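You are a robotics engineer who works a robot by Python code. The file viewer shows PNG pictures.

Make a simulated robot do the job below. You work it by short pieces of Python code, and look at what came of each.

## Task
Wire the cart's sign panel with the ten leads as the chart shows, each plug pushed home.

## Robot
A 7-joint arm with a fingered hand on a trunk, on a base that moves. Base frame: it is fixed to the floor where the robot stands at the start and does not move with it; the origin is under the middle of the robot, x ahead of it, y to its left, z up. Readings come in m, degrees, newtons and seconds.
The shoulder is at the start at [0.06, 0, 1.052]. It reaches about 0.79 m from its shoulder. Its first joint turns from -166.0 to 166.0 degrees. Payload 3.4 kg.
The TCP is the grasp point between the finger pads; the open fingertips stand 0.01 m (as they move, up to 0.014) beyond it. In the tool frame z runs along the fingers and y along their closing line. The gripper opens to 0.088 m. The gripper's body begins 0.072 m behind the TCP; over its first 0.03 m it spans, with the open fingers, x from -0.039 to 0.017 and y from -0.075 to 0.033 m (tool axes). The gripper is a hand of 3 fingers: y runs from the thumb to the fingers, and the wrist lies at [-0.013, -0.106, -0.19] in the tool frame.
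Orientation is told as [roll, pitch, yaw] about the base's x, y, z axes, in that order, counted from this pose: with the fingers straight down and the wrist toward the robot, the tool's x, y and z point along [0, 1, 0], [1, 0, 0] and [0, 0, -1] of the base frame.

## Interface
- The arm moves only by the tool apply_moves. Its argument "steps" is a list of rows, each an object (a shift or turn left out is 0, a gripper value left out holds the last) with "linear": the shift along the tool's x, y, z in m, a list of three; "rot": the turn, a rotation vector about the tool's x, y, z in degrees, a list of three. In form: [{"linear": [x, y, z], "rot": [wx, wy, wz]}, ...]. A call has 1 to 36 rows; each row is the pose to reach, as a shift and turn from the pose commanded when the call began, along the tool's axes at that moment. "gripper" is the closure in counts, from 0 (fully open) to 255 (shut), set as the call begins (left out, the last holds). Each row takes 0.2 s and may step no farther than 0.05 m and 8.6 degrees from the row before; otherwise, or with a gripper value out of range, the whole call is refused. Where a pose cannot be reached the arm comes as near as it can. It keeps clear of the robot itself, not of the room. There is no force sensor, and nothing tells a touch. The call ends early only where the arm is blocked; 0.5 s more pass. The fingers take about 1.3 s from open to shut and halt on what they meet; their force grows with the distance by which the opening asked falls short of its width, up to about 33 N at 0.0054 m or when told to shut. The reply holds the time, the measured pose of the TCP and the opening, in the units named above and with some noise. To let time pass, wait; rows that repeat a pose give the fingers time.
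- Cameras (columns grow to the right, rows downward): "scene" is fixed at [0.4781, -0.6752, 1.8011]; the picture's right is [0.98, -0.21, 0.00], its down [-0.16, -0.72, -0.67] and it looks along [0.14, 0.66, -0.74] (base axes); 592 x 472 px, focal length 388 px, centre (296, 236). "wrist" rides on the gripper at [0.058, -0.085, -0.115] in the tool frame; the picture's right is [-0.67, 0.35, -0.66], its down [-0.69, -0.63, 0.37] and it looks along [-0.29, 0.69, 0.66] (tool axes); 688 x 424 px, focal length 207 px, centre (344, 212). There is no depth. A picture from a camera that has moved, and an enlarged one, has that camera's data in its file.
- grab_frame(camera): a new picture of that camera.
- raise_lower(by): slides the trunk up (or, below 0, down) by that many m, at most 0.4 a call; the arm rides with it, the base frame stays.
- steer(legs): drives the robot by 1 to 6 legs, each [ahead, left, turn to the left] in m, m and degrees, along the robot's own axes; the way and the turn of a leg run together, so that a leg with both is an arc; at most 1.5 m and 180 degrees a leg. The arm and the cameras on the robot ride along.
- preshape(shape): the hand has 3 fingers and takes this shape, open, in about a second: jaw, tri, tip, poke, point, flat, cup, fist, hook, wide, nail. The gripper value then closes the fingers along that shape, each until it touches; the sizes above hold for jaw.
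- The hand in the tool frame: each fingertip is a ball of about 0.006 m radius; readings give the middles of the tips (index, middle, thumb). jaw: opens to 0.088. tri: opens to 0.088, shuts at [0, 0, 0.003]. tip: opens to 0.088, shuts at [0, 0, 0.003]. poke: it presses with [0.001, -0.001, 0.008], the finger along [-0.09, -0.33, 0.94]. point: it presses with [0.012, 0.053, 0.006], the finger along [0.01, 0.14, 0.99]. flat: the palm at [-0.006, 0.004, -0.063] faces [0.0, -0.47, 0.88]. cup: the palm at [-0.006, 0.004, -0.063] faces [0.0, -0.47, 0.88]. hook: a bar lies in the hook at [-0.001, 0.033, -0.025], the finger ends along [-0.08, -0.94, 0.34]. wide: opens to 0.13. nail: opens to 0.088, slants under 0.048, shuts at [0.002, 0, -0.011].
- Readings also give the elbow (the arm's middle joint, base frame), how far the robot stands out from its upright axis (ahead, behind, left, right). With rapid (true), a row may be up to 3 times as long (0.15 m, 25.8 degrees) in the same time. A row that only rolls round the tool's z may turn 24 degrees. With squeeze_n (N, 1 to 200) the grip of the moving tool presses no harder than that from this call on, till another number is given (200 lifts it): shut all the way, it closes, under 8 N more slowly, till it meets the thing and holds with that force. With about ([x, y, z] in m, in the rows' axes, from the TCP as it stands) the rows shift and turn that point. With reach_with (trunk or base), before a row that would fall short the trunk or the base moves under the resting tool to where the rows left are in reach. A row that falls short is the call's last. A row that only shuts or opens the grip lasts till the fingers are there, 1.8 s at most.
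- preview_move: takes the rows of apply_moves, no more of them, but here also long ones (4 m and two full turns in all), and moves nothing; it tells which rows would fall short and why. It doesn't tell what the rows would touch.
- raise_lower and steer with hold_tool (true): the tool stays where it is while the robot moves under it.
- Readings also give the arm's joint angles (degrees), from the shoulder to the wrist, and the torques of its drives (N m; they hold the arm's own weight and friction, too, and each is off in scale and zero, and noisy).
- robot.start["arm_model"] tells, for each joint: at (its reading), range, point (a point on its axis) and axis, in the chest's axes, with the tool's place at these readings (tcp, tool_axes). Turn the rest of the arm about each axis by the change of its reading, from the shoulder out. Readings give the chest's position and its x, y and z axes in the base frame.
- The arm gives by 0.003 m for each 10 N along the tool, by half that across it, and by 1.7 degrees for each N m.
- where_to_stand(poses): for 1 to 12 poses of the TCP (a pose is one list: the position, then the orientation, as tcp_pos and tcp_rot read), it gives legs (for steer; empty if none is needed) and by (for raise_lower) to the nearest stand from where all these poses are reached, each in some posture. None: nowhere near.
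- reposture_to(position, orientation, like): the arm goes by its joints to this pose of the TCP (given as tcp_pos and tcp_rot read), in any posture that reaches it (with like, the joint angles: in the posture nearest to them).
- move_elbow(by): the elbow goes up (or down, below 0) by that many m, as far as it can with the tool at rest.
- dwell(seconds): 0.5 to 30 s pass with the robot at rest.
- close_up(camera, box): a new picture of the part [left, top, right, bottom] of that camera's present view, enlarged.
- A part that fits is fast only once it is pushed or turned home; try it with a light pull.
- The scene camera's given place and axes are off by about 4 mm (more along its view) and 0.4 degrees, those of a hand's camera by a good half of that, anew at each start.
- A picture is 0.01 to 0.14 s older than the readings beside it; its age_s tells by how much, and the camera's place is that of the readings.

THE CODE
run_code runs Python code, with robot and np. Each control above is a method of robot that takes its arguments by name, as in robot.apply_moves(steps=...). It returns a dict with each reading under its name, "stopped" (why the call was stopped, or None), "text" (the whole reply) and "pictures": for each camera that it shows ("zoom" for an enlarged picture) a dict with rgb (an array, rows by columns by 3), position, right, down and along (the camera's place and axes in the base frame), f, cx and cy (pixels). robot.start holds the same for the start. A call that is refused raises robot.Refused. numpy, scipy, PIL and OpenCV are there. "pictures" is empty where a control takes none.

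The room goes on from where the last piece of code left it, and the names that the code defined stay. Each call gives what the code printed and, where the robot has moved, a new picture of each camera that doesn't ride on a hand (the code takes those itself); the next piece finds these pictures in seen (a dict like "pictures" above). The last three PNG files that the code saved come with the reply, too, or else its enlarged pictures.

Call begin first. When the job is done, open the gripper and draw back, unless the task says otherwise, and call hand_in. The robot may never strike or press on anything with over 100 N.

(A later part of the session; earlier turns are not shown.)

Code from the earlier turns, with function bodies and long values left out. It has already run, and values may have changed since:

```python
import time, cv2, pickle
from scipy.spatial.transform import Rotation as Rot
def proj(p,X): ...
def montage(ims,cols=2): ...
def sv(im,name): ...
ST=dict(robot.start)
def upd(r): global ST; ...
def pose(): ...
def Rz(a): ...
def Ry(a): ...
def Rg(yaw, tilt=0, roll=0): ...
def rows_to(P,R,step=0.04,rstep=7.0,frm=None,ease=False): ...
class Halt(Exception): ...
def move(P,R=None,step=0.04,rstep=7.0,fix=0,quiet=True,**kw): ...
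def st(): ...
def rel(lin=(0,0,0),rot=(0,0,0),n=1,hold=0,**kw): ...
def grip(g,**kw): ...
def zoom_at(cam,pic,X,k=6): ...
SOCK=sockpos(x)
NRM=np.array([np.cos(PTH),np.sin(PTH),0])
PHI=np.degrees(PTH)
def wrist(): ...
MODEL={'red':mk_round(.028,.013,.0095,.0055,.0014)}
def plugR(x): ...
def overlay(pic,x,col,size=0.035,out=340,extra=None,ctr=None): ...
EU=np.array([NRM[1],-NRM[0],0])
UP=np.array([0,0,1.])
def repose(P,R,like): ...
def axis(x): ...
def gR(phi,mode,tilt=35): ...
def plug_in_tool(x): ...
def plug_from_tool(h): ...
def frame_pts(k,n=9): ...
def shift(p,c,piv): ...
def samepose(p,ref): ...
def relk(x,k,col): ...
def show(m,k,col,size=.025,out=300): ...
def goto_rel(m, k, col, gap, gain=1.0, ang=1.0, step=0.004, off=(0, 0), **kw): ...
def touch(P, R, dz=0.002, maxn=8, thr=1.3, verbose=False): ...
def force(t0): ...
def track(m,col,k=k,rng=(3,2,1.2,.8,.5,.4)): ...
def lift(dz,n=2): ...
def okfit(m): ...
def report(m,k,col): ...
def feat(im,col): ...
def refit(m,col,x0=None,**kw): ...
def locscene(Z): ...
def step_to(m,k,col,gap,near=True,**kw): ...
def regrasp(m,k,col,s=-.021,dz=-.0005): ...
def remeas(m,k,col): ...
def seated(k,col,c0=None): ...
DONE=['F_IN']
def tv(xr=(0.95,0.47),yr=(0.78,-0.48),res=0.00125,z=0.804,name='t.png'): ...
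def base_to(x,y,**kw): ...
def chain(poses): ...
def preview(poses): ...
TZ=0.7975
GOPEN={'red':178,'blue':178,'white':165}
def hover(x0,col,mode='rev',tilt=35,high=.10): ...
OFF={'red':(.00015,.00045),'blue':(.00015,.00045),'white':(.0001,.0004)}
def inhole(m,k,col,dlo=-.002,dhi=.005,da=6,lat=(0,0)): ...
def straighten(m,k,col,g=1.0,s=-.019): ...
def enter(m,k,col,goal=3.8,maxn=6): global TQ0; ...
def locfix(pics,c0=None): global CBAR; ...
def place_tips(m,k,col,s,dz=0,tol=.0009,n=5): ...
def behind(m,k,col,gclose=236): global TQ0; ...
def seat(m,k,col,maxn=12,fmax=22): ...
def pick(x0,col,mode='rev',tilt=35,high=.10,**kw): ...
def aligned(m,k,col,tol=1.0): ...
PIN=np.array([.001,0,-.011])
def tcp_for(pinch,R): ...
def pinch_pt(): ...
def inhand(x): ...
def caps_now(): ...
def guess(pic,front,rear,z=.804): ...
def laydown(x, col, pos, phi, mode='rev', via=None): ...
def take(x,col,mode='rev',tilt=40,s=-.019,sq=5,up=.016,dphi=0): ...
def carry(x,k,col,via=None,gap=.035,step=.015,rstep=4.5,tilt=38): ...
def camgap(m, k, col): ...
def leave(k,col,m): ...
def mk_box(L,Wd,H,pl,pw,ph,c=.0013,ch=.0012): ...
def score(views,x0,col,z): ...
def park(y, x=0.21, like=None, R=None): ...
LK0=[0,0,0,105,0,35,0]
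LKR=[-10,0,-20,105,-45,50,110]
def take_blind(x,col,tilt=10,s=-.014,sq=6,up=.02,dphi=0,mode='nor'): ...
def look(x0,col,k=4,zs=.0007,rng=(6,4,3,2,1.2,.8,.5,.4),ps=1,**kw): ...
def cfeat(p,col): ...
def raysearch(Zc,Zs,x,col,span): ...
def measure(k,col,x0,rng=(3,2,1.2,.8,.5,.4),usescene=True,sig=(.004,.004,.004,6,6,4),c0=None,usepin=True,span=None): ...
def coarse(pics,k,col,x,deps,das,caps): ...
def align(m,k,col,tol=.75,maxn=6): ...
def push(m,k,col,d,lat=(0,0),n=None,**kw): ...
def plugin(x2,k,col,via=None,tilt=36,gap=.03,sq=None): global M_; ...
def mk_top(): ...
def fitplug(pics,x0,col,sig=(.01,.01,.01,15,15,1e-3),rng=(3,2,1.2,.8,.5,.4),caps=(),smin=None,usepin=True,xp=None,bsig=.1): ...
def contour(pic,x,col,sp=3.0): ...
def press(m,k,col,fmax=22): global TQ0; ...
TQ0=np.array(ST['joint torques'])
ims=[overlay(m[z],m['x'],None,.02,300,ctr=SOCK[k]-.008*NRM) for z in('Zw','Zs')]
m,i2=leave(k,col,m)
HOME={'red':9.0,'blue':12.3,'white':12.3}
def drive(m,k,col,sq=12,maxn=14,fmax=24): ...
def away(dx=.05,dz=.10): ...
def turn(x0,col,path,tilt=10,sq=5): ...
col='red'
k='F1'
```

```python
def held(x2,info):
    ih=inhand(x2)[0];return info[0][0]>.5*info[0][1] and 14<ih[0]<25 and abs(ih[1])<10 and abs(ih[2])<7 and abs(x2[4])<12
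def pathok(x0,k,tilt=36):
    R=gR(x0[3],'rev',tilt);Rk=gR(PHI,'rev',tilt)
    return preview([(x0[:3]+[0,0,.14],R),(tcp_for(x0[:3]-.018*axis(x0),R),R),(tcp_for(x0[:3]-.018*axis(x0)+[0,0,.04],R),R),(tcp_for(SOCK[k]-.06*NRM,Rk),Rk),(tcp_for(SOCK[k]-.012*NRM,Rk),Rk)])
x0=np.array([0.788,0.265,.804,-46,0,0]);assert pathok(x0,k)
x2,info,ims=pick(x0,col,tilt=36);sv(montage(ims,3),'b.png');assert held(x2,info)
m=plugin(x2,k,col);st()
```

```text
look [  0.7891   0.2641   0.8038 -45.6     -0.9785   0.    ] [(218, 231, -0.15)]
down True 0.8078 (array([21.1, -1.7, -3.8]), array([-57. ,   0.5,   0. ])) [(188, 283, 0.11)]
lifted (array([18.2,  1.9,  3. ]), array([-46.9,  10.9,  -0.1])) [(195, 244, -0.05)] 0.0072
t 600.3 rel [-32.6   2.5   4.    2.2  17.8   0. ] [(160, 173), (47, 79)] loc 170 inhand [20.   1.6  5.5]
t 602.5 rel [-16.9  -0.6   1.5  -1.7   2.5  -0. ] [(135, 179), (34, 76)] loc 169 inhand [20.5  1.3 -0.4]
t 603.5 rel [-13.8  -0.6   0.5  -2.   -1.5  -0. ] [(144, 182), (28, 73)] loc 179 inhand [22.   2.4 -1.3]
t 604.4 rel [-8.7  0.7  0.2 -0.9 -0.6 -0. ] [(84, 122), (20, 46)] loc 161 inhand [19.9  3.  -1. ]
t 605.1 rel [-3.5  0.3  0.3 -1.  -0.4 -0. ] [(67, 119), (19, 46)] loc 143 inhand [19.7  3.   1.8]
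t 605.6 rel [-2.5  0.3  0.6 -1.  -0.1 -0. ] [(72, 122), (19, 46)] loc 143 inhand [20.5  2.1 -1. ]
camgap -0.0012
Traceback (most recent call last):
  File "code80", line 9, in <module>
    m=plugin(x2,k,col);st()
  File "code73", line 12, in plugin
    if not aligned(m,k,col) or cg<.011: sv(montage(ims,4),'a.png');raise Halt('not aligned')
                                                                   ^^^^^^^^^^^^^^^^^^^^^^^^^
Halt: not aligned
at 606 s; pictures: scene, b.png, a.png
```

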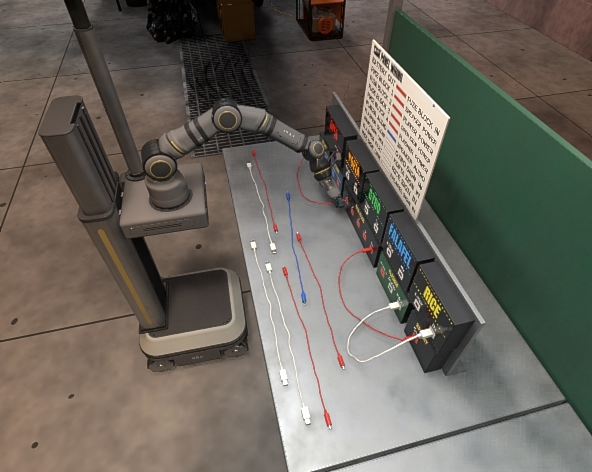

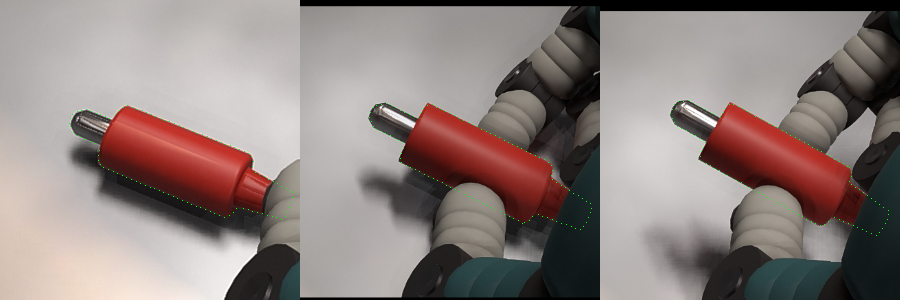

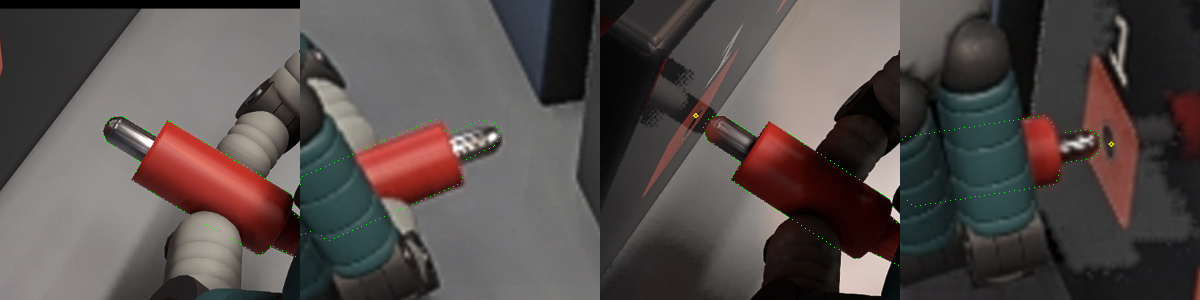

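```python
def goto_rel(m,k,col,gap,gain=1.0,ang=1.0,step=.004,off=(0,0),pitch=0,**kw):
    x=m['x'];p,R=pose();tip=x[:3]+MODEL[col]['pl']*axis(x);tipr=tip+(m['xr'][:3]-x[:3])
    Rt=Rz(PHI)@Ry(-pitch)
    if col=='white': w=Rot.from_matrix(Rt@plugR(x).T).as_rotvec()
    else: w=np.cross(axis(x),Rt[:,0])
    dR=Rot.from_rotvec(w*ang).as_matrix()
    d=SOCK[k]-gap*NRM-off[0]*EU+off[1]*UP-tip;dn=(d@NRM)*NRM;d=dn+(d-dn)*gain
    P=tipr+d+dR@(p-tipr)
    upd(robot.apply_moves(steps=rows_to(P,dR@R,step,2.0),**kw))
def camgap_if(m,k,col,pitch):
    # lens to panel with the plug square (at that pitch) and home
    x=m['x'];v=plugR(np.r_[x[:5],0]).T@(m['Zw']['position']-x[:3])
    if col=='white': v=plugR(x).T@(m['Zw']['position']-x[:3])
    return -(Ry(-pitch)@v)[0]
def need_pitch(m,k,col):
    for pt in np.arange(0,9.1,.5):
        if camgap_if(m,k,col,pt)+MODEL[col]['pl']-.003>=.019 : return pt
    return None
def align(m,k,col,tol=.75,maxn=6,first=True):
    o=OFF[col];ims=[];pt=need_pitch(m,k,col)
    if pt is None: raise Halt('plug too steep in the hand')
    if pt: print('approach pitch',pt)
    if first:
        m=step_to(m,k,col,.018,near=False,ang=.9,off=o,step=.006,pitch=pt)
        r=relk(m['x'],k,col)-[0,0,0,0,pt,0]
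        if abs(r[3:]).max()>2: m=step_to(m,k,col,.014,near=False,ang=.8,off=o,step=.006,pitch=pt)
    ims+=show(m,k,col)
    m=step_to(m,k,col,.009,ang=.5 if first else 1,off=o,pitch=pt)
    m=step_to(m,k,col,.0035,ang=0,off=o,gain=.9)
    for i in range(maxn):
        r=relk(m['x'],k,col);e=np.hypot(r[1]-o[0]*1e3,r[2]-o[1]*1e3)
        if e<tol and r[0]>-3.0 or r[0]>.8: break
        m=step_to(m,k,col,.0018 if e<2 else .003,ang=0,off=o,gain=.7)
    ims+=show(m,k,col,.028)
    return m,ims
def lean(m,k,col,deg,lat=(0,0),d=0.0005):
    p,R=pose();pp=pinch_pt();Rn=R@Ry(deg);P=pp+d*NRM-lat[0]*EU+lat[1]*UP-Rn@PIN
    upd(robot.apply_moves(steps=rows_to(P,Rn,.002,1.5)))
    return inhole(m,k,col,-.002,.002,6,lat=lat)
def enter(m,k,col,goal=3.8,maxn=7):
    global TQ0
    TQ0=np.array(ST['joint torques']);r=relk(m['x'],k,col)
    m=push(m,k,col,.0030-r[0]/1000)
    if relk(m['x'],k,col)[0]<1.5: m=push(m,k,col,.0015)
    for i in range(4):
        cg=camgap_if(m,k,col,0)
        if cg>=.016 or relk(m['x'],k,col)[0]<1.2: break
        print('lean',round(cg,4));m=lean(m,k,col,min(6,max(3,(.02-cg)/.0021)),straighten(m,k,col,.6));TQ0=np.array(ST['joint torques'])
    for i in range(maxn):
        r=relk(m['x'],k,col)
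        if m['info'][0][0]<.4*m['info'][0][1]: print('poor fit');break
        if camgap_if(m,k,col,0)<.011: print('camera near');break
        big=max(abs(r[3]),abs(r[4]))
        if (r[0]>goal and big<3) or (m['F'][0]<-5.5 and big<2.5) or inhand(m['xr'])[0][0]<15.5: break
        m=push(m,k,col,.0005 if big>3 else .002,straighten(m,k,col,.8))
    return m
m=M_;print(camgap_if(m,k,col,0),need_pitch(m,k,col))
m,ims=align(m,k,col,first=False)
assert aligned(m,k,col)
m=enter(m,k,col);print(camgap_if(m,k,col,0),ST['tcp_rot']);sv(montage(ims[2:]+show(m,k,col,.03),4),'a.png')
```

```text
0.0004834622504048826 6.5
approach pitch 6.5
t 606.8 rel [-8.8 -0.3  0.6  0.2  6.5  0. ] [(87, 121), (21, 47)] loc 180 inhand [20.1  2.1  1.5]
t 607.5 rel [-3.1  0.4  0.3  0.3  6.7  0. ] [(81, 117), (31, 46)] loc 169 inhand [17.6  1.3  1.4]
t 608.0 rel [-2.3  0.6  0.5  0.3  6.7  0. ] [(85, 124), (33, 46)] loc 173 inhand [19.9  0.8  1.7]
t 608.7 in [ 1.4  0.9 -0.5  2.3  4.5  0. ] [(84, 143), (25, 141)] inhand [19.5  1.8  1.7] F [-3. -0. -1.]
t 609.3 in [ 1.9  1.1 -0.2  3.2  6.   0. ] [(79, 143), (22, 141)] inhand [18.1  0.4  2.9] F [-4. -0. -1.]
lean -0.0052
t 610.7 in [ 2.8  1.5 -0.1  4.6  0.3  0. ] [(93, 146), (39, 138)] inhand [18.6  1.2  1.4] F [-4.  0. -1.]
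t 611.3 in [ 2.9  1.5 -0.2  4.1 -0.1  0. ] [(94, 146), (40, 140)] inhand [18.1  1.9  1.3] F [ 1. -1. -1.]
t 611.7 in [ 2.9  1.4 -0.3  2.6 -1.6  0. ] [(92, 141), (39, 139)] inhand [18.5  2.7 -0.2] F [ 1. -1. -2.]
t 612.3 in [ 3.   1.4 -0.2  1.3 -1.5  0. ] [(90, 145), (32, 142)] inhand [17.4  2.1 -0.1] F [-2. -0.  1.]
t 612.8 in [ 3.5  0.8  0.2  1.9 -1.4  0. ] [(81, 154), (32, 141)] inhand [16.1  0.4 -0.1] F [-3.  0.  1.]
t 613.4 in [4.2 0.8 0.3 1.5 0.2 0. ] [(75, 143), (27, 141)] inhand [15.3  1.8 -0.4] F [-3.  0. -0.]
0.0170154738165052 [31.4, -0.4, -86.4]
at 613 s; pictures: scene, a.png
```

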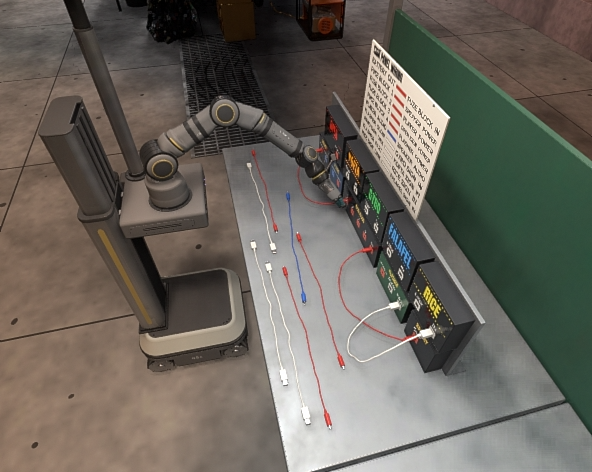

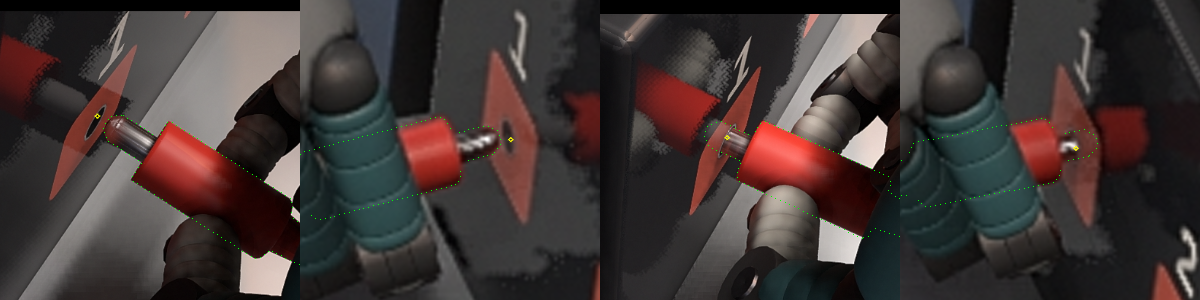

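```python
def regrip(m,k,col,tilt=36):
    global TQ0
    rel(pose()[1].T@(-.001*NRM),n=1);grip(GOPEN[col]+8);rel(hold=1)
    R=gR(PHI,'rev',tilt);xr=m['xr'];move(tcp_for(xr[:3]-.021*axis(xr),R),R,step=.003,rstep=2)
    m=inhole(m,k,col,-.002,.001,9);m=place_tips(m,k,col,-.021,dz=-.0003)
    grip(255,squeeze_n=5);rel(hold=3);TQ0=np.array(ST['joint torques']);m=inhole(m,k,col,-.002,.002,6)
    for i in range(3):
        r=relk(m['x'],k,col)
        if max(abs(r[3]),abs(r[4]))<2.5: break
        m=push(m,k,col,.0005,straighten(m,k,col,.8))
    return m
def finish(m,k,col,ims=(),sq=None):
    global M_
    ims=list(ims);r=relk(m['x'],k,col)
    if r[0]<2.5: sv(montage(ims+show(m,k,col,.03),4),'a.png');raise Halt('not entered')
    if r[0]>3.3 and (inhand(m['xr'])[0][0]<16.5 or camgap_if(m,k,col,0)<.015): m=regrip(m,k,col);M_=m
    m,ok=drive(m,k,col,sq or (18 if col=='white' else 12));M_=m
    if not ok: sv(montage(ims+show(m,k,col,.03),4),'a.png');raise Halt('not home')
    m,i3=leave(k,col,m);M_=m;DONE.append(k)
    sv(montage(ims+i3,4),'a.png');return m
def plugin(x2,k,col,via=None,tilt=37,gap=.03,sq=None):
    global M_
    m=carry(x2,k,col,via=via,tilt=tilt,gap=gap);M_=m
    if not okfit(m): sv(montage(show(m,k,col,.05,450)),'a.png');raise Halt('lost at carry')
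    m,i2=align(m,k,col);M_=m;ims=i2[2:]
    if not aligned(m,k,col): sv(montage(i2,4),'a.png');raise Halt('not aligned')
    m=enter(m,k,col);M_=m
    return finish(m,k,col,ims,sq)
m=finish(m,k,col)
```

```text
t 617.6 in [3.8 1.  0.8 0.  7.5 0. ] [(141, 213), (59, 144)] inhand [19.7  0.9  0.4] F [4. 0. 1.]
t 618.2 in [ 3.7  0.7  0.9 -1.   8.3  0. ] [(140, 211), (61, 144)] inhand [19.4  0.7  0.3] F [3. 0. 3.]
t 618.9 in [ 3.6  1.3  0.5 -1.4 10.8  0. ] [(136, 203), (65, 146)] inhand [20.9  1.3  1. ] F [3. 0. 3.]
t 619.5 in [ 3.4  1.4  0.5 -2.  13.   0. ] [(161, 211), (67, 145)] inhand [22.2  1.5  3.7] F [3. 0. 4.]
t 620.3 in [ 3.2  1.4  0.7 -2.6 15.6  0. ] [(171, 228), (62, 145)] inhand [20.4 -0.2  4.1] F [ 1. -0.  5.]
t 621.0 in [ 3.   1.   1.1 -2.8 17.4  0. ] [(166, 228), (67, 145)] inhand [20.7 -1.   6.3] F [ 3. -0.  5.]
t 623.7 in [ 2.8  1.4  0.6 -3.7 15.   0. ] [(134, 166), (55, 145)] inhand [20.4  0.8  6.6] F [0. 0. 0.]
t 624.8 in [ 2.8  1.5  0.4 -2.4  5.3  0. ] [(121, 149), (53, 144)] inhand [20.2  2.4  2.3] F [-3.  2. -1.]
t 625.3 in [ 2.9  0.6  0.9 -0.6  3.   0. ] [(123, 159), (52, 142)] inhand [18.2  1.1  2.5] F [-3.  3. -2.]
t 626.0 in [3.  0.9 0.6 0.7 1.7 0. ] [(117, 159), (49, 141)] inhand [18.9  2.8  2.7] F [-4.  3. -1.]
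t 626.8 in [3.2 0.9 0.8 0.5 0.5 0. ] [(127, 171), (50, 141)] inhand [18.9  2.8  2.8] F [-3.  3. -2.]
t 627.6 in [4.  0.7 0.7 2.4 0.3 0. ] [(127, 198), (45, 140)] inhand [18.8  2.1  3.7] F [-6.  2. -2.]
t 628.1 in [4.6 0.7 0.8 2.2 0.6 0. ] [(118, 180), (43, 141)] inhand [18.1  2.5  2.6] F [-8.  1. -2.]
t 628.7 in [5.1 0.7 1.  2.1 0.5 0. ] [(115, 199), (39, 141)] inhand [17.8  1.9  2.7] F [-9.  1. -2.]
t 629.1 in [ 5.4  0.5  0.8  1.5 -0.1  0. ] [(96, 150), (36, 142)] inhand [15.7  3.5  1.9] F [-11.   1.  -2.]
t 629.7 in [ 9.2  0.3  0.7  0.1 -0.2  0. ] [(83, 150), (35, 142)] inhand [17.2  3.1  2. ] F [-9.  2. -2.]
t 630.4 in [ 9.5  0.3  0.6 -0.8  0.   0. ] [(82, 156), (26, 141)] inhand [14.9  2.4  3.1] F [-12.   2.  -3.]
t 635.3 in [ 8.1  0.4  1.1 -3.7  4.5  0. ] [(146, 148), (81, 144)] inhand [ 36.7   3.8 -19.2] F [ 2.  2. -0.]
at 635 s; pictures: scene, a.png
```

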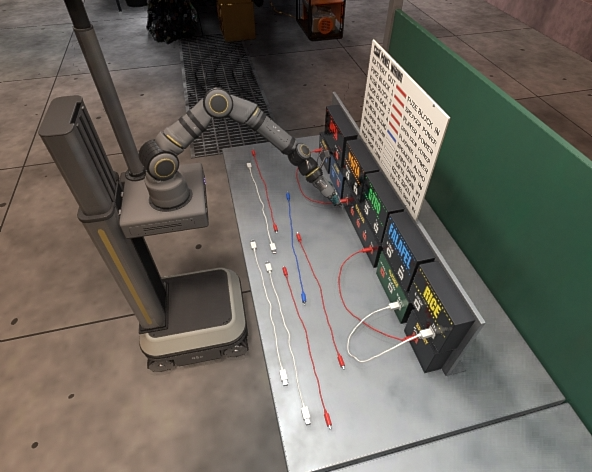

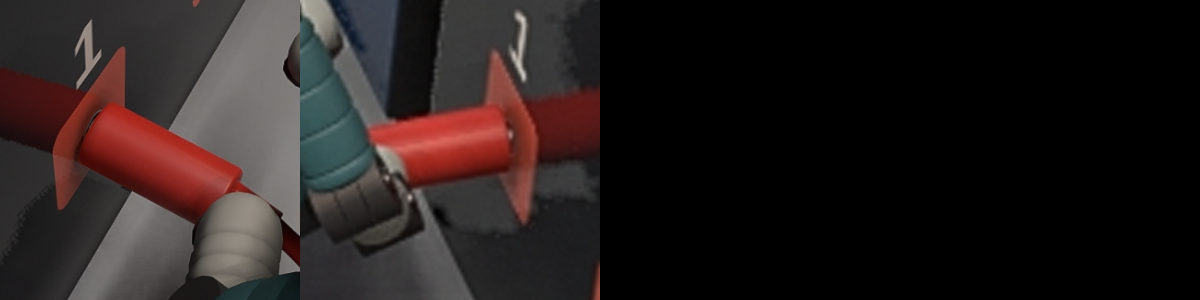

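```python
DONE.remove(k)
p,R=pose();W=wrist();Z=zoom_at('wrist',W,p+R@np.array([-.005,.005,-.022]),6)
im=Z['rgb'].copy();im=np.clip(im.astype(float)*1.6,0,255).astype(np.uint8)
for y in np.arange(-.01,.041,.01):
    for z in np.arange(-.05,.001,.01):
        u,v=proj(Z,p+R@np.array([-.008,y,z]));cv2.circle(im,(int(u),int(v)),2,(0,255,0),-1);cv2.putText(im,'%d,%d'%(round(y*1000),round(z*1000)),(int(u)+3,int(v)),0,.35,(255,255,0),1)
sv(im,'a.png');print(ST['fingertips'],ST['tcp_rot'])
```

```text
[[0.0015, 0.0197, -0.0111], [-0.0071, -0.0031, -0.0398], [0.0017, -0.0203, -0.0122]] [36.1, 0.4, -88.1]
at 635 s; pictures: a.png
```

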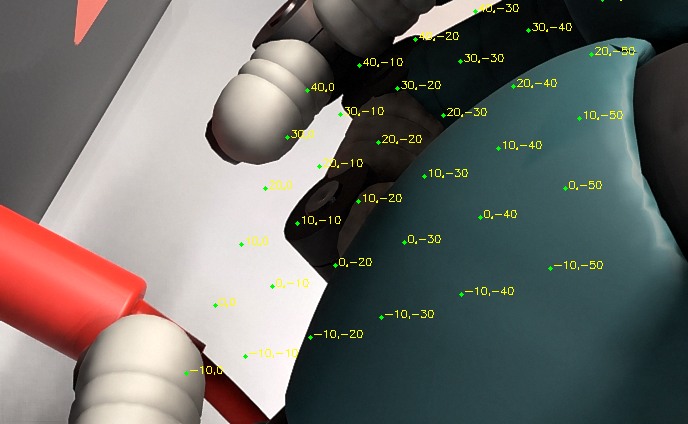

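```python
GOPEN={'red':163,'blue':163,'white':152};DY=.006
def left_of(x):
    a=axis(x).copy();a[2]=0;return np.cross(UP,a/np.linalg.norm(a))
def place_tips(m,k,col,s,dz=0,tol=.0009,n=4,dy=0):
    for i in range(n):
        xr=m['xr'];d=xr[:3]+s*axis(xr)+dz*UP+dy*EU-pinch_pt()
        if abs(d[2])<tol and abs(d@EU)<tol*1.8 and abs(d@NRM)<.002: break
        if np.linalg.norm(d)<.004: d*=.7
        rel(pose()[1].T@d,n=max(1,int(np.linalg.norm(d)/.004)));m=inhole(m,k,col,-.002,.001,4.5)
    return m
def regrip(m,k,col,tilt=35,held=True):
    global TQ0
    if held: rel(pose()[1].T@(-.001*NRM),n=1)
    grip(GOPEN[col]);rel(hold=1)
    R=gR(PHI,'rev',tilt);xr=m['xr'];P=tcp_for(xr[:3]-.021*axis(xr)+DY*EU,R)
    if not held: move(P+.014*UP,R,step=.005,rstep=2)
    move(P,R,step=.003,rstep=2)
    m=inhole(m,k,col,-.002,.001,9);m=place_tips(m,k,col,-.021,dz=0,dy=DY)
    grip(255,squeeze_n=5);rel(hold=3);TQ0=np.array(ST['joint torques']);m=inhole(m,k,col,-.002,.002,6)
    for i in range(3):
        r=relk(m['x'],k,col)
        if max(abs(r[3]),abs(r[4]))<2.5: break
        m=push(m,k,col,.0005,straighten(m,k,col,.8))
    return m
def leave(k,col,m):
    dy=max(0,DY-inhand(m['xr'])[0][1]/1000)
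    rel(pose()[1].T@(-0.003*NRM),n=1)
    rel(pose()[1].T@(dy*EU),n=3,hold=2,gripper=GOPEN[col],squeeze_n=5)
    rel(pose()[1].T@(-0.003*NRM+0.017*UP),n=4);rel(pose()[1].T@(-0.022*NRM+0.004*UP),n=3)
    m=inhole(m,k,col,-.003,.003,4.5)
    return m,[overlay(m[z],m['x'],None,.028,300,ctr=SOCK[k]-.012*NRM) for z in('Zw','Zs')]
def take(x,col,mode='rev',tilt=36,s=-.020,sq=5,up=.016,dphi=0):
    x=x.copy();x[4]=0;pin=x[:3]+s*axis(x)-DY*left_of(x);R=gR(x[3]+dphi,mode,tilt)
    P=tcp_for([pin[0],pin[1],TZ+.0105],R)
    ok=touch(P,R)
    x1,info,sd,Z1=look(x,col,5,zs=.001,rng=(4,3,2,1.2,.8,.5,.4));print('down',ok,pinch_pt()[2].round(4),inhand(x1),info)
    grip(255,squeeze_n=sq);rel(hold=3)
    x1,info,sd,Z1=look(x1,col,5,zs=.002,ps=5,rng=(5,4,3,2,1.2,.8,.5,.4));HP=plug_in_tool(x1)
    lift(up,4)
    x2,info,sd,Z2=look(plug_from_tool(HP),col,5,zs=.002,ps=5,rng=(4,3,2,1.2,.8,.5,.4));print('lifted',inhand(x2),info,ST['gripper_width'])
    return x2,info,[overlay(Z1,x1,col,.03,300),overlay(Z2,x2,col,.03,300)]
m=regrip(m,k,col,held=False)
m,ok=drive(m,k,col,13);print(ok);ims=show(m,k,col,.03)
if ok: m,i2=leave(k,col,m);ims+=i2
sv(montage(ims,4),'a.png')
```

```text
t 639.0 in [ 8.   0.2  0.9 -4.5  3.5  0. ] [(116, 213), (54, 144)] inhand [18.8  6.9  1.5] F [0. 3. 1.]
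t 642.2 in [ 8.   0.4  0.9 -2.6  2.7  0. ] [(110, 183), (44, 143)] inhand [19.2  6.4  1.5] F [0. 0. 0.]
t 642.7 in [ 8.1  0.3  1.1 -1.6  2.1  0. ] [(106, 201), (45, 141)] inhand [18.9  4.2  1.4] F [-1.  1. -1.]
t 643.5 in [8.1 0.5 1.  0.2 1.3 0. ] [(110, 198), (43, 141)] inhand [19.   3.3  1.1] F [-1.  1. -1.]
t 644.5 in [8.3 0.8 0.9 4.  0.9 0. ] [(106, 197), (37, 141)] inhand [17.6  3.2  1.7] F [-5.  1. -1.]
t 645.0 in [8.3 1.  1.1 4.7 1.8 0. ] [(105, 196), (40, 141)] inhand [17.6  3.   1.8] F [-5. -0. -2.]
t 645.5 in [8.3 0.8 0.7 3.  0.6 0. ] [(101, 174), (36, 142)] inhand [16.6  4.2  1.4] F [-6. -1. -2.]
t 646.1 in [9.2 1.7 0.1 1.9 1.  0. ] [(98, 144), (37, 142)] inhand [18.8  5.3  0.2] F [-9. -1. -1.]
t 646.5 in [9.4 0.5 0.8 0.9 0.  0. ] [(87, 147), (32, 142)] inhand [16.4  4.9  0.3] F [-14.   1.  -2.]
True
t 651.7 in [ 9.   0.7  1.2 -0.9  4.7  0. ] [(154, 158), (82, 143)] inhand [ 37.3   5.7 -20.5] F [ 2.  0. -0.]
at 652 s; pictures: scene, a.png
```

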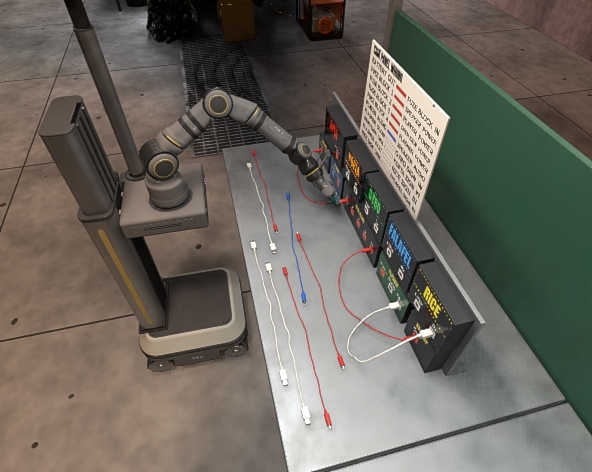

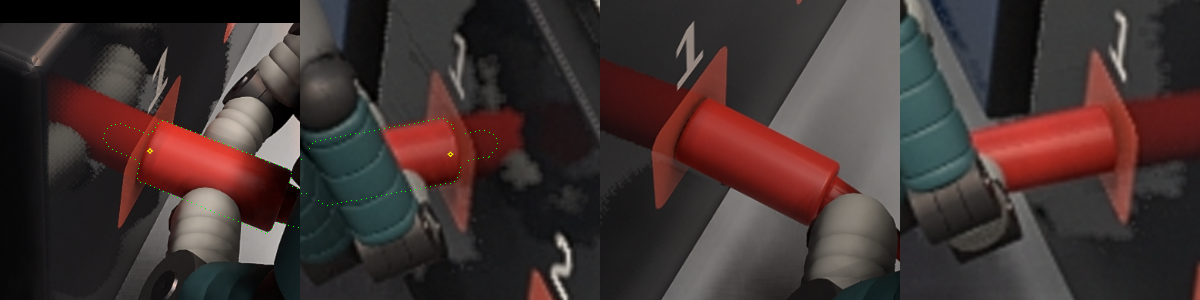

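```python
def shape(s,g):
    global PIN
    if ST['shape']!=s: upd(robot.preshape(shape=s))
    PIN=np.array([.001,0,-.011]) if s=='nail' else np.array([0,0,.003]);grip(g,squeeze_n=5)
def rear_press(m,k,col,tilt=35):
    global TQ0
    R=gR(PHI,'rev',tilt);xr=m['xr'];L=MODEL[col]['L'];T=xr[:3]-(L+.009)*axis(xr)
    grip(190 if col!='white' else 185)
    move(tcp_for(T+.03*UP-.005*NRM,R),R,step=.02);m=inhole(m,k,col,-.002,.002,4.5)
    xr=m['xr'];T=xr[:3]-(L+.009)*axis(xr);move(tcp_for(T,R),R,step=.005);m=inhole(m,k,col,-.002,.002,4.5)
    m=place_tips(m,k,col,-L-.008,dz=.0003)
    grip(236,squeeze_n=4);TQ0=np.array(ST['joint torques']);m=inhole(m,k,col,-.002,.001,4.5)
    for i in range(9):
        r=relk(m['x'],k,col);big=max(abs(r[3]),abs(r[4]))
        if (r[0]>HOME[col] and big<2 and m['F'][0]<-11) or m['F'][0]<-17 or inhand(m['xr'])[0][0]<L*1000-1: break
        m=push(m,k,col,.002 if big>2 else .003,straighten(m,k,col,.8,-L-.004))
    rel(pose()[1].T@(-0.008*NRM),n=3);grip(190 if col!='white' else 185)
    rel(pose()[1].T@(-0.006*NRM+0.018*UP),n=4);m=inhole(m,k,col,-.003,.003,4.5)
    return m,[overlay(m[z],m['x'],None,.028,300,ctr=SOCK[k]-.012*NRM) for z in('Zw','Zs')]
p,R=pose();move(p-0.03*NRM+0.04*UP,R,step=.02);m=inhole(m,k,col,-.002,.002,4.5)
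shape('tip',190)
m,ims=rear_press(m,k,col);sv(montage(ims,2),'a.png')
```

```text
t 652.7 in [ 8.8  0.6  1.2 -0.9  4.4  0. ] [(203, 231), (135, 144)] inhand [ 69.    7.3 -60.4] F [0. 1. 2.]
t 656.8 in [ 8.9  0.7  1.3 -0.9  4.8  0. ] [(147, 151), (126, 143)] inhand [ 40.8  -1.  -28.6] F [-1.  1.  2.]
t 658.6 in [ 8.9  0.5  1.1 -1.1  4.   0. ] [(220, 232), (117, 144)] inhand [36.7 -0.7  4. ] F [-1.  2.  1.]
t 659.0 in [ 8.9  0.5  1.1 -1.1  4.   0. ] [(221, 232), (118, 144)] inhand [36.7 -0.6  3.7] F [1. 1. 1.]
t 659.5 in [ 8.9  0.6  1.  -1.2  4.   0. ] [(219, 233), (115, 144)] inhand [36.8  1.   2.3] F [1. 1. 1.]
t 661.1 in [ 9.   0.6  1.  -1.2  3.8  0. ] [(154, 166), (102, 144)] inhand [37.6  1.6  1.6] F [0. 0. 0.]
t 661.8 in [9.  0.8 0.9 1.1 2.  0. ] [(165, 172), (98, 141)] inhand [36.3 -0.4  0.2] F [-3.  1. -0.]
t 662.6 in [9.1 1.  0.8 2.2 2.  0. ] [(151, 152), (93, 142)] inhand [34.9  2.  -2.4] F [-3. -0. -1.]
t 663.3 in [9.2 0.9 0.8 2.4 0.7 0. ] [(151, 164), (87, 140)] inhand [31.1 -0.6 -3.8] F [-5. -1. -2.]
t 663.8 in [ 9.4  0.8  0.8  2.1 -0.3  0. ] [(162, 179), (90, 142)] inhand [33.4 -0.2 -3.6] F [-8. -1. -1.]
t 664.3 in [9.4 0.9 0.8 2.7 0.3 0. ] [(164, 182), (85, 140)] inhand [30.8 -0.9 -2.1] F [-13.  -1.   1.]
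t 665.0 in [ 9.5  0.4  0.7 -0.9  0.1  0. ] [(139, 149), (73, 141)] inhand [28.3  0.3 -4.2] F [-9. -2.  1.]
t 665.6 in [ 9.5  0.4  0.7 -1.1  0.1  0. ] [(135, 158), (64, 141)] inhand [27.1  0.4 -4.5] F [-13.  -1.   2.]
t 669.3 in [ 9.2  0.4  1.1 -1.9  1.7  0. ] [(141, 151), (81, 142)] inhand [ 36.3   0.2 -18.9] F [ 1. -0. -1.]
at 669 s; pictures: scene, a.png
```

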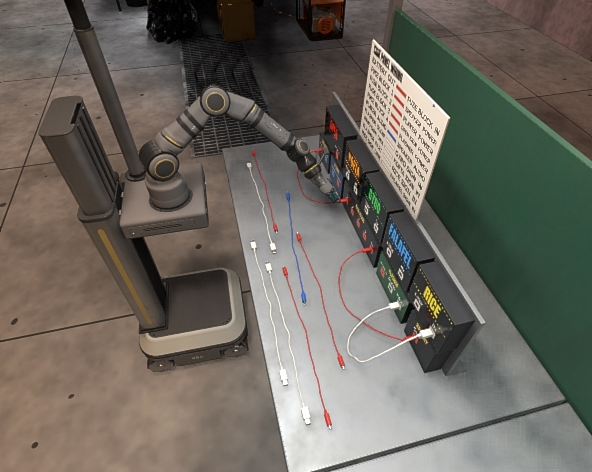

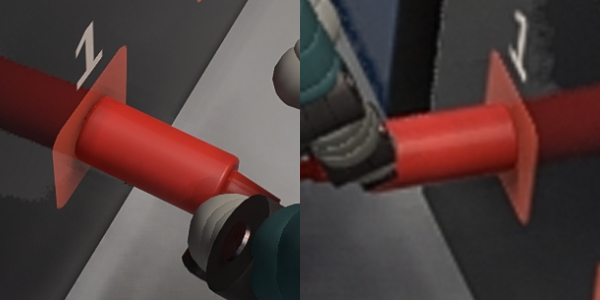

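```python
DONE.append(k)
def leave(k,col,m):
    # first take the push off, then open while stepping aside from the middle knuckle
    F=-force(TQ0)[0];rel(pose()[1].T@(-min(.007,max(.002,(F-1)*.00045))*NRM),n=2)
    dy=max(0,DY-inhand(m['xr'])[0][1]/1000)
    rel(pose()[1].T@(dy*EU+.001*UP),n=3,hold=2,gripper=GOPEN[col],squeeze_n=5)
    rel(pose()[1].T@(-0.003*NRM+0.017*UP),n=4);rel(pose()[1].T@(-0.022*NRM+0.004*UP),n=3)
    m=inhole(m,k,col,-.003,.003,4.5)
    return m,[overlay(m[z],m['x'],None,.028,300,ctr=SOCK[k]-.012*NRM) for z in('Zw','Zs')]
away();shape('nail',163)
p,R=pose();move([0.69,p[1],1.12],Rg(-70,-25))
tv(res=.0011);
```

```text
at 676 s; pictures: scene, t.png
```

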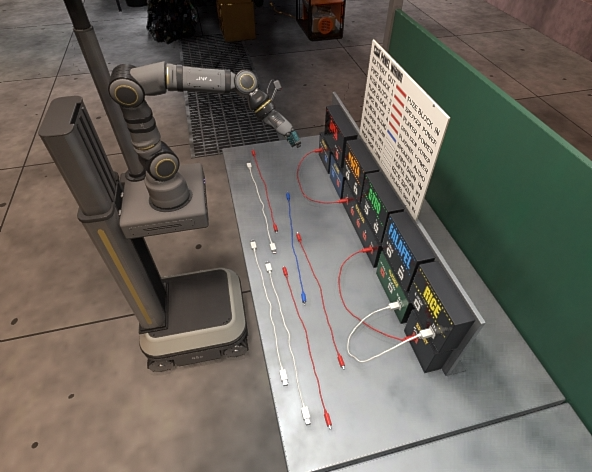

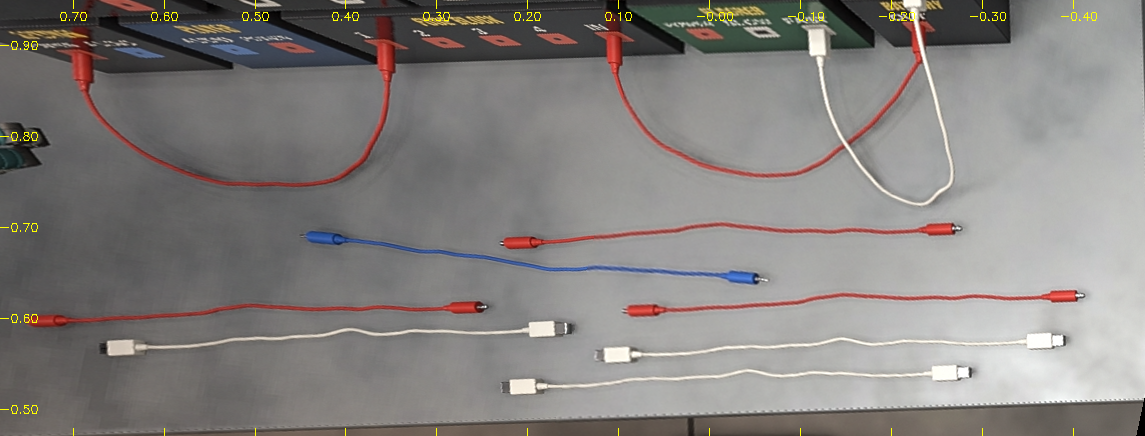

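```python
def drag(x2,col,path):
    # path: (x, y, heading) of the pinch; sets the plug down at the end
    R0_=pose()[1];ph0=x2[3];z=TZ+.028
    for px,py,ph in path:
        R=Rz(ph-ph0)@R0_;move(tcp_for([px,py,z],R),R,step=.02,rstep=5)
    move(tcp_for([px,py,TZ+.0115],R),R,step=.006);grip(GOPEN[col]);rel(hold=2);move(pose()[0]+[0,0,.04],step=.012)
park(0.20,x=.18,R=Rg(0,0),like=LK0)
x0=np.array([0.684,0.222,.804,95,0,0])
x2,info,ims=pick(x0,col,tilt=34);sv(montage(ims,3),'b.png');assert held(x2,info)
drag(x2,col,[(0.712,0.345,80)])
move([0.66,0.25,1.12],Rg(-20,-20));base_to(0.21,0.05);repose(np.array([0.68,-0.03,1.12]),Rg(-90,-30),LKR)
tv(yr=(0.5,-0.35),res=.001);
```

```text
t 680.2 tcp [0.6487, 0.1476, 1.1195] [0.0, 0.3, -0.1] w 0.0324 q [3.2, -7.7, -7.6, 103.1, 7.4, 48.5, -14.1] base [0.1795, 0.1968, -0.3] chest z 1.0428 elbow [0.2379, 0.1933, 1.3085]
look [ 0.6833  0.2243  0.804  91.9137 -0.3877 -0.    ] [(186, 253, -0.23)]
down True 0.806 (array([19. ,  7.8, -1.9]), array([91.7, -0.5, -0. ])) [(163, 268, -0.04)]
lifted (array([19.4,  4. , -1.3]), array([89.9, -2. , -0.1])) [(170, 235, -0.07)] 0.0064
t 703.8 tcp [0.6794, -0.0303, 1.1207] [30.1, 0.2, -90.0] w 0.0318 q [-12.7, -9.0, -7.1, 110.3, -47.2, 62.2, 122.4] base [0.2049, 0.0483, 0.0] chest z 1.043 elbow [0.2653, 0.0444, 1.3058]
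at 704 s; pictures: scene, b.png, t.png
```

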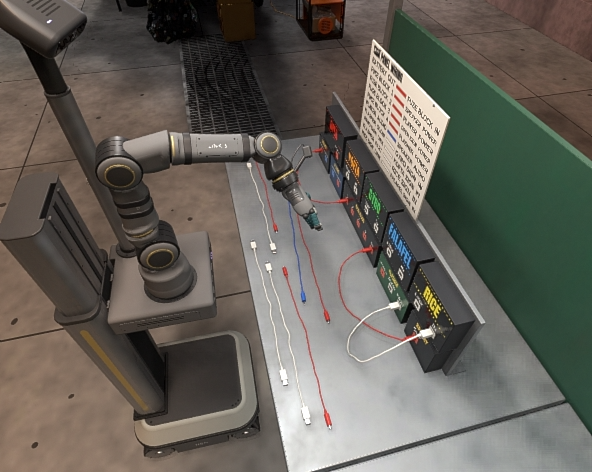

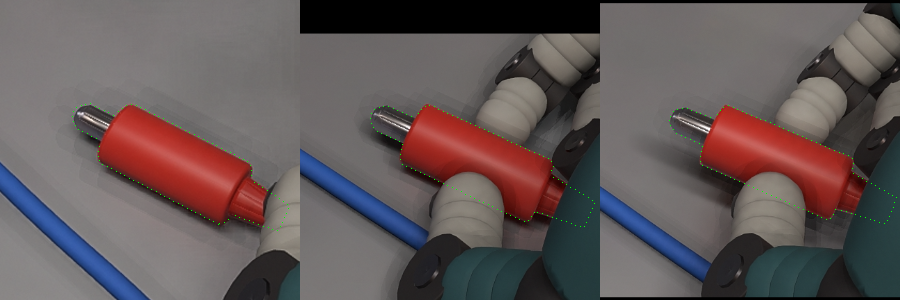

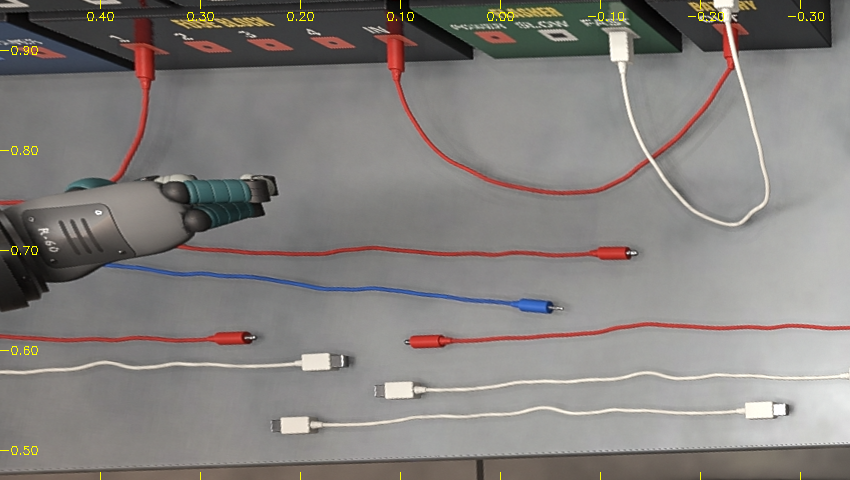

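```python
k='FL_P';x0=np.array([0.697,-0.128,.804,-90,0,0])
ok=pathok(x0,k);print(ok)
if ok:
    move([0.68,-0.07,1.0],gR(-60,'rev',30))
    x2,info,ims=pick(x0,col,tilt=35);sv(montage(ims,3),'b.png');st();assert held(x2,info)
    m=plugin(x2,k,col,via=[(tcp_for([0.73,-0.07,0.86],gR(-45,'rev')),gR(-45,'rev'))]);st()
```

```text
True
look [  0.6955  -0.1298   0.8039 -90.4852  -0.8314   0.    ] [(119, 225, -0.02)]
Traceback (most recent call last):
  File "code88", line 6, in <module>
    x2,info,ims=pick(x0,col,tilt=35);sv(montage(ims,3),'b.png');st();assert held(x2,info)
                ~~~~^^^^^^^^^^^^^^^^
  File "code54", line 14, in pick
    if info[0][0]<.55*info[0][1]: sv(overlay(Z,x,col,.05,500),'a.png');raise Halt('look failed')
                                                                       ^^^^^^^^^^^^^^^^^^^^^^^^^
Halt: look failed
at 709 s; pictures: scene, a.png
```

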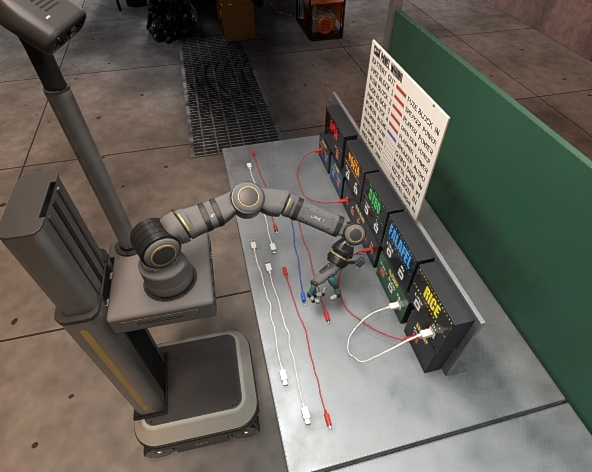

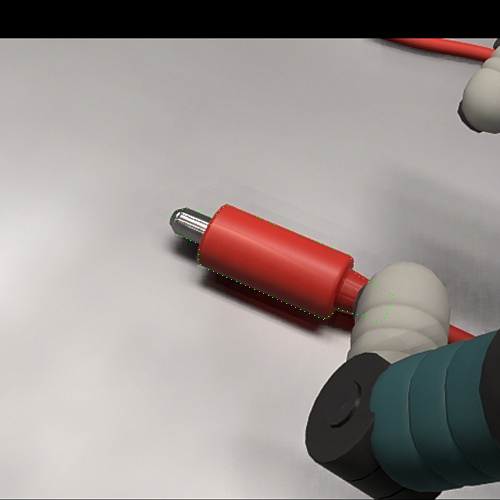

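```python
def pick(x0,col,mode='rev',tilt=35,high=.10,**kw):
    x,info,Z=hover(x0,col,mode,tilt,high);ims=[overlay(Z,x,col,.03,300)]
    if info[0][0]<.42*info[0][1]: sv(overlay(Z,x,col,.05,500),'a.png');raise Halt('look failed')
    x2,info,im2=take(x,col,mode,tilt,**kw)
    return x2,info,ims+im2
def held(x2,info):
    ih=inhand(x2)[0];return info[0][0]>.42*info[0][1] and 14<ih[0]<25 and -4<ih[1]<11 and abs(ih[2])<7 and abs(x2[4])<12
x2,info,ims=pick(x0,col,tilt=35,high=0);sv(montage(ims,3),'b.png');st();assert held(x2,info)
m=plugin(x2,k,col,via=[(tcp_for([0.73,-0.07,0.86],gR(-45,'rev')),gR(-45,'rev'))]);st()
```

```text
look [  0.6941  -0.1303   0.8038 -90.2775  -0.7579   0.    ] [(129, 268, -0.04)]
down True 0.8066 (array([20.5,  8.5, -2.5]), array([-90.6,  -1. ,   0. ])) [(171, 255, 0.02)]
lifted (array([19. ,  3.4, -1.8]), array([-96. ,  -1.2,   0. ])) [(169, 217, -0.05)] 0.0077
t 717.6 tcp [0.6876, -0.1154, 0.8106] [34.8, -0.1, 179.6] w 0.0077 q [-20.7, 82.1, -56.0, 57.3, 19.7, 91.7, 172.2] base [0.2049, 0.0483, 0.0] chest z 1.0514 elbow [0.5241, 0.1129, 1.0657]
t 724.2 rel [-30.9  -0.7   2.1  -4.9   7.3   0. ] [(148, 169), (83, 95)] loc 203 inhand [17.2  4.4  0.7]
t 725.6 rel [-18.2   1.1   1.4  -1.    1.7   0. ] [(142, 175), (59, 90)] loc 212 inhand [19.   6.2 -0.2]
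t 728.0 rel [-8.8 -0.2  0.  -0.8  1.8  0. ] [(82, 121), (30, 55)] loc 221 inhand [17.9  2.5 -1.2]
t 729.3 rel [-3.5 -0.1  1.  -0.9  2.3  0. ] [(86, 122), (36, 55)] loc 218 inhand [19.   3.5 -1.7]
t 729.9 rel [-2.6 -0.   1.4 -1.3  3.1  0. ] [(84, 120), (30, 55)] loc 226 inhand [19.3  4.4 -1.1]
t 731.9 rel [-1.1 -0.5  1.6 -1.8  4.   0. ] [(60, 122), (31, 55)] loc 217 inhand [18.8  3.9  0.9]
t 733.8 rel [-2.3  0.4  1.3 -2.3  4.8  0. ] [(52, 132), (27, 55)] loc 218 inhand [18.9  1.9  0.1]
Traceback (most recent call last):
  File "code89", line 10, in <module>
    m=plugin(x2,k,col,via=[(tcp_for([0.73,-0.07,0.86],gR(-45,'rev')),gR(-45,'rev'))]);st()
  File "code82", line 26, in plugin
    m,i2=align(m,k,col);M_=m;ims=i2[2:]
         ~~~~~^^^^^^^^^
  File "code81", line 34, in align
    m=step_to(m,k,col,.0018 if e<2 else .003,ang=0,off=o,gain=.7)
  File "code31", line 37, in step_to
    if not okfit(m2): sv(montage(show(m2,k,col,.04,400)),'a.png');raise Halt('fit lost')
                                                                  ^^^^^^^^^^^^^^^^^^^^^^
Halt: fit lost
at 734 s; pictures: scene, b.png, a.png
```

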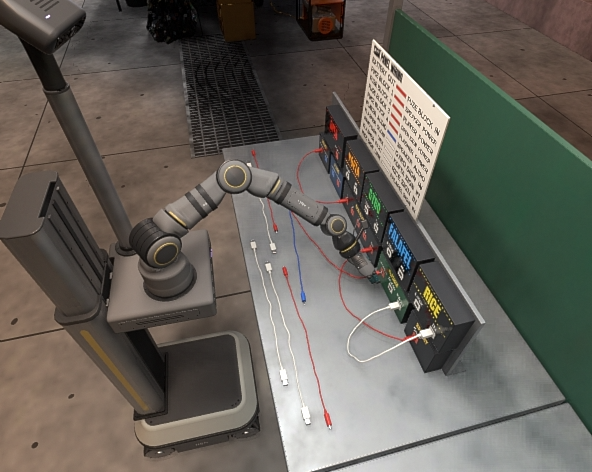

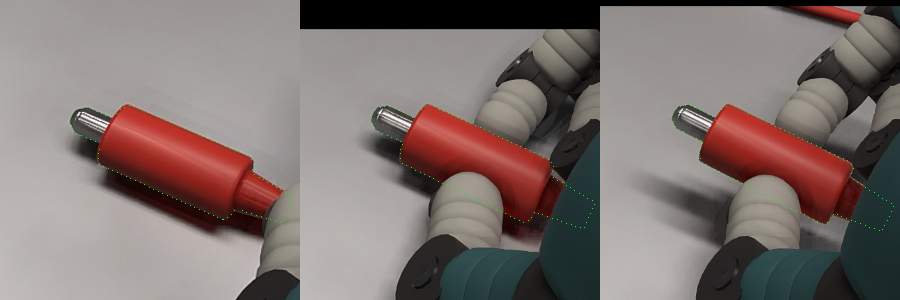

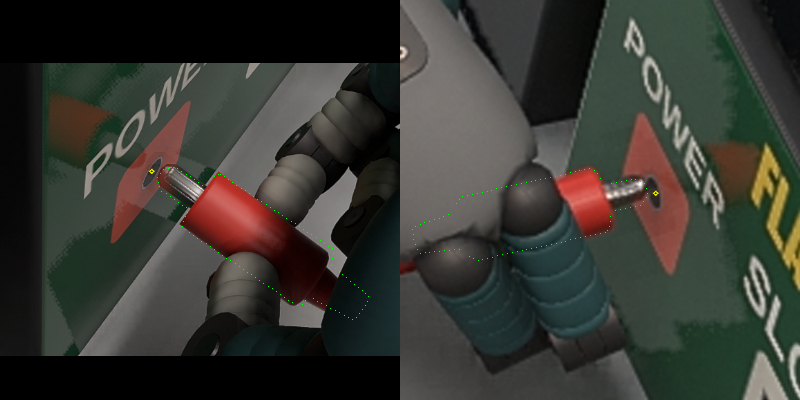

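```python
NEAR=dict(usepin=False,sig=(.0015,.0015,.0015,1.2,1.5,1.0),rng=(2,1.5,1.2,.8,.5,.4))
def okfit(m): return m['info'][0][0]>0.42*m['info'][0][1]
rel(pose()[1].T@(-.006*NRM),n=2,gripper=255,squeeze_n=9)
xg=np.r_[pinch_pt()-.003*EU,PHI-2,9,0];xg[:3]+=.0185*axis(xg)
m=measure(k,col,xg,rng=(5,3,2,1.2,.8,.5,.4),sig=(.004,.004,.004,6,8,5),usepin=True);report(m,k,col);print(camgap_if(m,k,col,0),need_pitch(m,k,col),ST['tcp_rot'])
sv(montage(show(m,k,col,.03,400)),'a.png')
```

```text
t 737.3 rel [-7.8 -0.8  3.2 -3.3 11.1  0. ] [(135, 179), (46, 94)] loc 240 inhand [19.   3.3  0.9]
0.007487240878346123 2.5 [30.0, 0.3, -83.2]
at 737 s; pictures: scene, a.png
```

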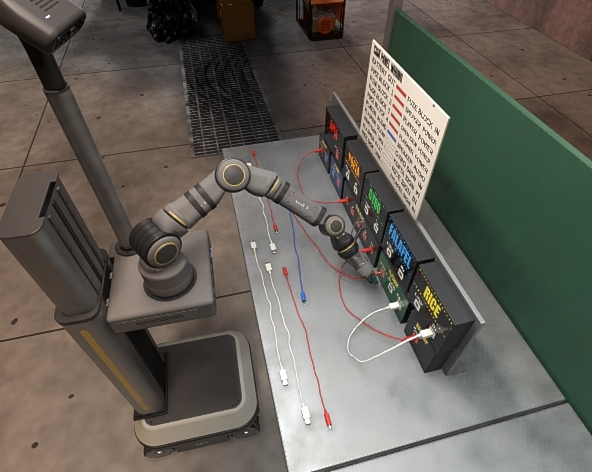

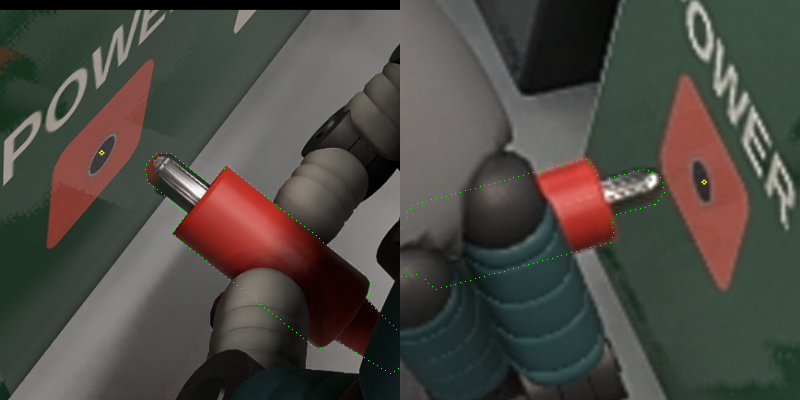

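```python
def need_pitch(m,k,col):
    for pt in np.arange(0,9.1,.5):
        if camgap_if(m,k,col,pt)+MODEL[col]['pl']-.003>=.022 : return pt
    return None
m,i2=align(m,k,col,first=False);M_=m
if aligned(m,k,col):
    m=enter(m,k,col);M_=m
    m=finish(m,k,col,i2[2:])
else: sv(montage(i2,4),'a.png')
```

```text
approach pitch 4.0
t 738.5 rel [-9.1 -0.7  0.4 -0.7  5.  -0. ] [(78, 123), (0, 54)] loc 234 inhand [17.9  3.1 -2.2]
t 739.5 rel [-3.5  0.1 -0.1 -0.7  5.6 -0. ] [(79, 125), (0, 54)] loc 218 inhand [19.6  4.1 -2.4]
t 740.2 rel [-1.7 -0.5  0.5 -0.7  6.3 -0. ] [(84, 122), (0, 54)] loc 212 inhand [17.7  3.4 -1.9]
t 742.5 in [ 1.4  0.5  0.1  0.5  8.1 -0. ] [(72, 123), (24, 172)] inhand [17.3  4.5 -3.1] F [-2. -1. -0.]
t 743.3 in [2.1 0.3 0.4 1.2 8.5 0. ] [(81, 116), (27, 172)] inhand [17.6  3.2 -1.7] F [-4. -1. -0.]
lean -0.0055
t 744.9 in [2.8 0.4 0.1 1.5 5.  0. ] [(82, 119), (28, 170)] inhand [18.1  3.  -4.7] F [-6. -2. -1.]
lean 0.013
t 746.0 in [ 2.8  0.1  0.1 -0.  -0.6  0. ] [(87, 133), (25, 168)] inhand [16.7  1.8 -4.7] F [1. 0. 1.]
t 746.6 in [ 3.1  0.3  0.1  0.4 -1.6  0. ] [(87, 118), (25, 167)] inhand [15.6  4.7 -6. ] F [-3.  1.  1.]
t 747.2 in [3.9 0.4 0.3 1.4 0.7 0. ] [(75, 117), (15, 168)] inhand [15.   2.5 -6.8] F [-1.  0.  1.]
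t 751.0 in [ 3.8  0.3  0.3 -3.2  4.   0. ] [(129, 205), (73, 172)] inhand [19.7  7.7 -0.1] F [ 5.  2. -0.]
t 751.5 in [ 3.8  0.4  0.5 -2.9  4.2  0. ] [(150, 236), (78, 171)] inhand [21.4  4.9  2.3] F [4. 3. 1.]
t 754.6 in [ 3.7  0.4  0.4 -0.5  5.   0. ] [(132, 195), (71, 171)] inhand [22.8  5.6  1.1] F [0. 0. 0.]
t 756.4 in [3.8 0.5 0.3 1.1 1.8 0. ] [(130, 194), (68, 169)] inhand [22.2  6.1 -0.4] F [-1.  0. -1.]
t 758.1 in [3.9 0.5 0.4 1.3 0.7 0. ] [(128, 167), (69, 168)] inhand [22.3  5.8 -0.5] F [-1.  0. -0.]
t 758.9 in [4.2 0.4 0.4 2.6 0.1 0. ] [(130, 191), (65, 167)] inhand [20.6  2.5 -1.1] F [-7.  0.  1.]
t 761.4 in [4.8 0.5 0.2 1.9 0.2 0. ] [(125, 196), (65, 167)] inhand [20.7  4.  -0.5] F [-9. -1. -0.]
t 762.1 in [ 8.4  0.5  0.2  0.1 -0.5  0. ] [(122, 196), (65, 167)] inhand [21.5  4.9  0.2] F [-8. -1. -0.]
t 762.6 in [ 9.5  0.4  0.  -0.4 -1.8  0. ] [(105, 182), (60, 167)] inhand [19.4  4.7 -0.8] F [-11.  -0.  -1.]
t 763.4 in [ 9.7  0.4  0.1  0.1 -0.1  0. ] [(96, 184), (52, 167)] inhand [18.6  4.8 -0.4] F [-15.   0.  -3.]
t 768.4 in [ 9.4  0.4  0.2 -0.2  0.3  0. ] [(188, 204), (123, 168)] inhand [ 44.4   4.7 -21.6] F [ 2. -0.  0.]
at 768 s; pictures: scene, a.png
```

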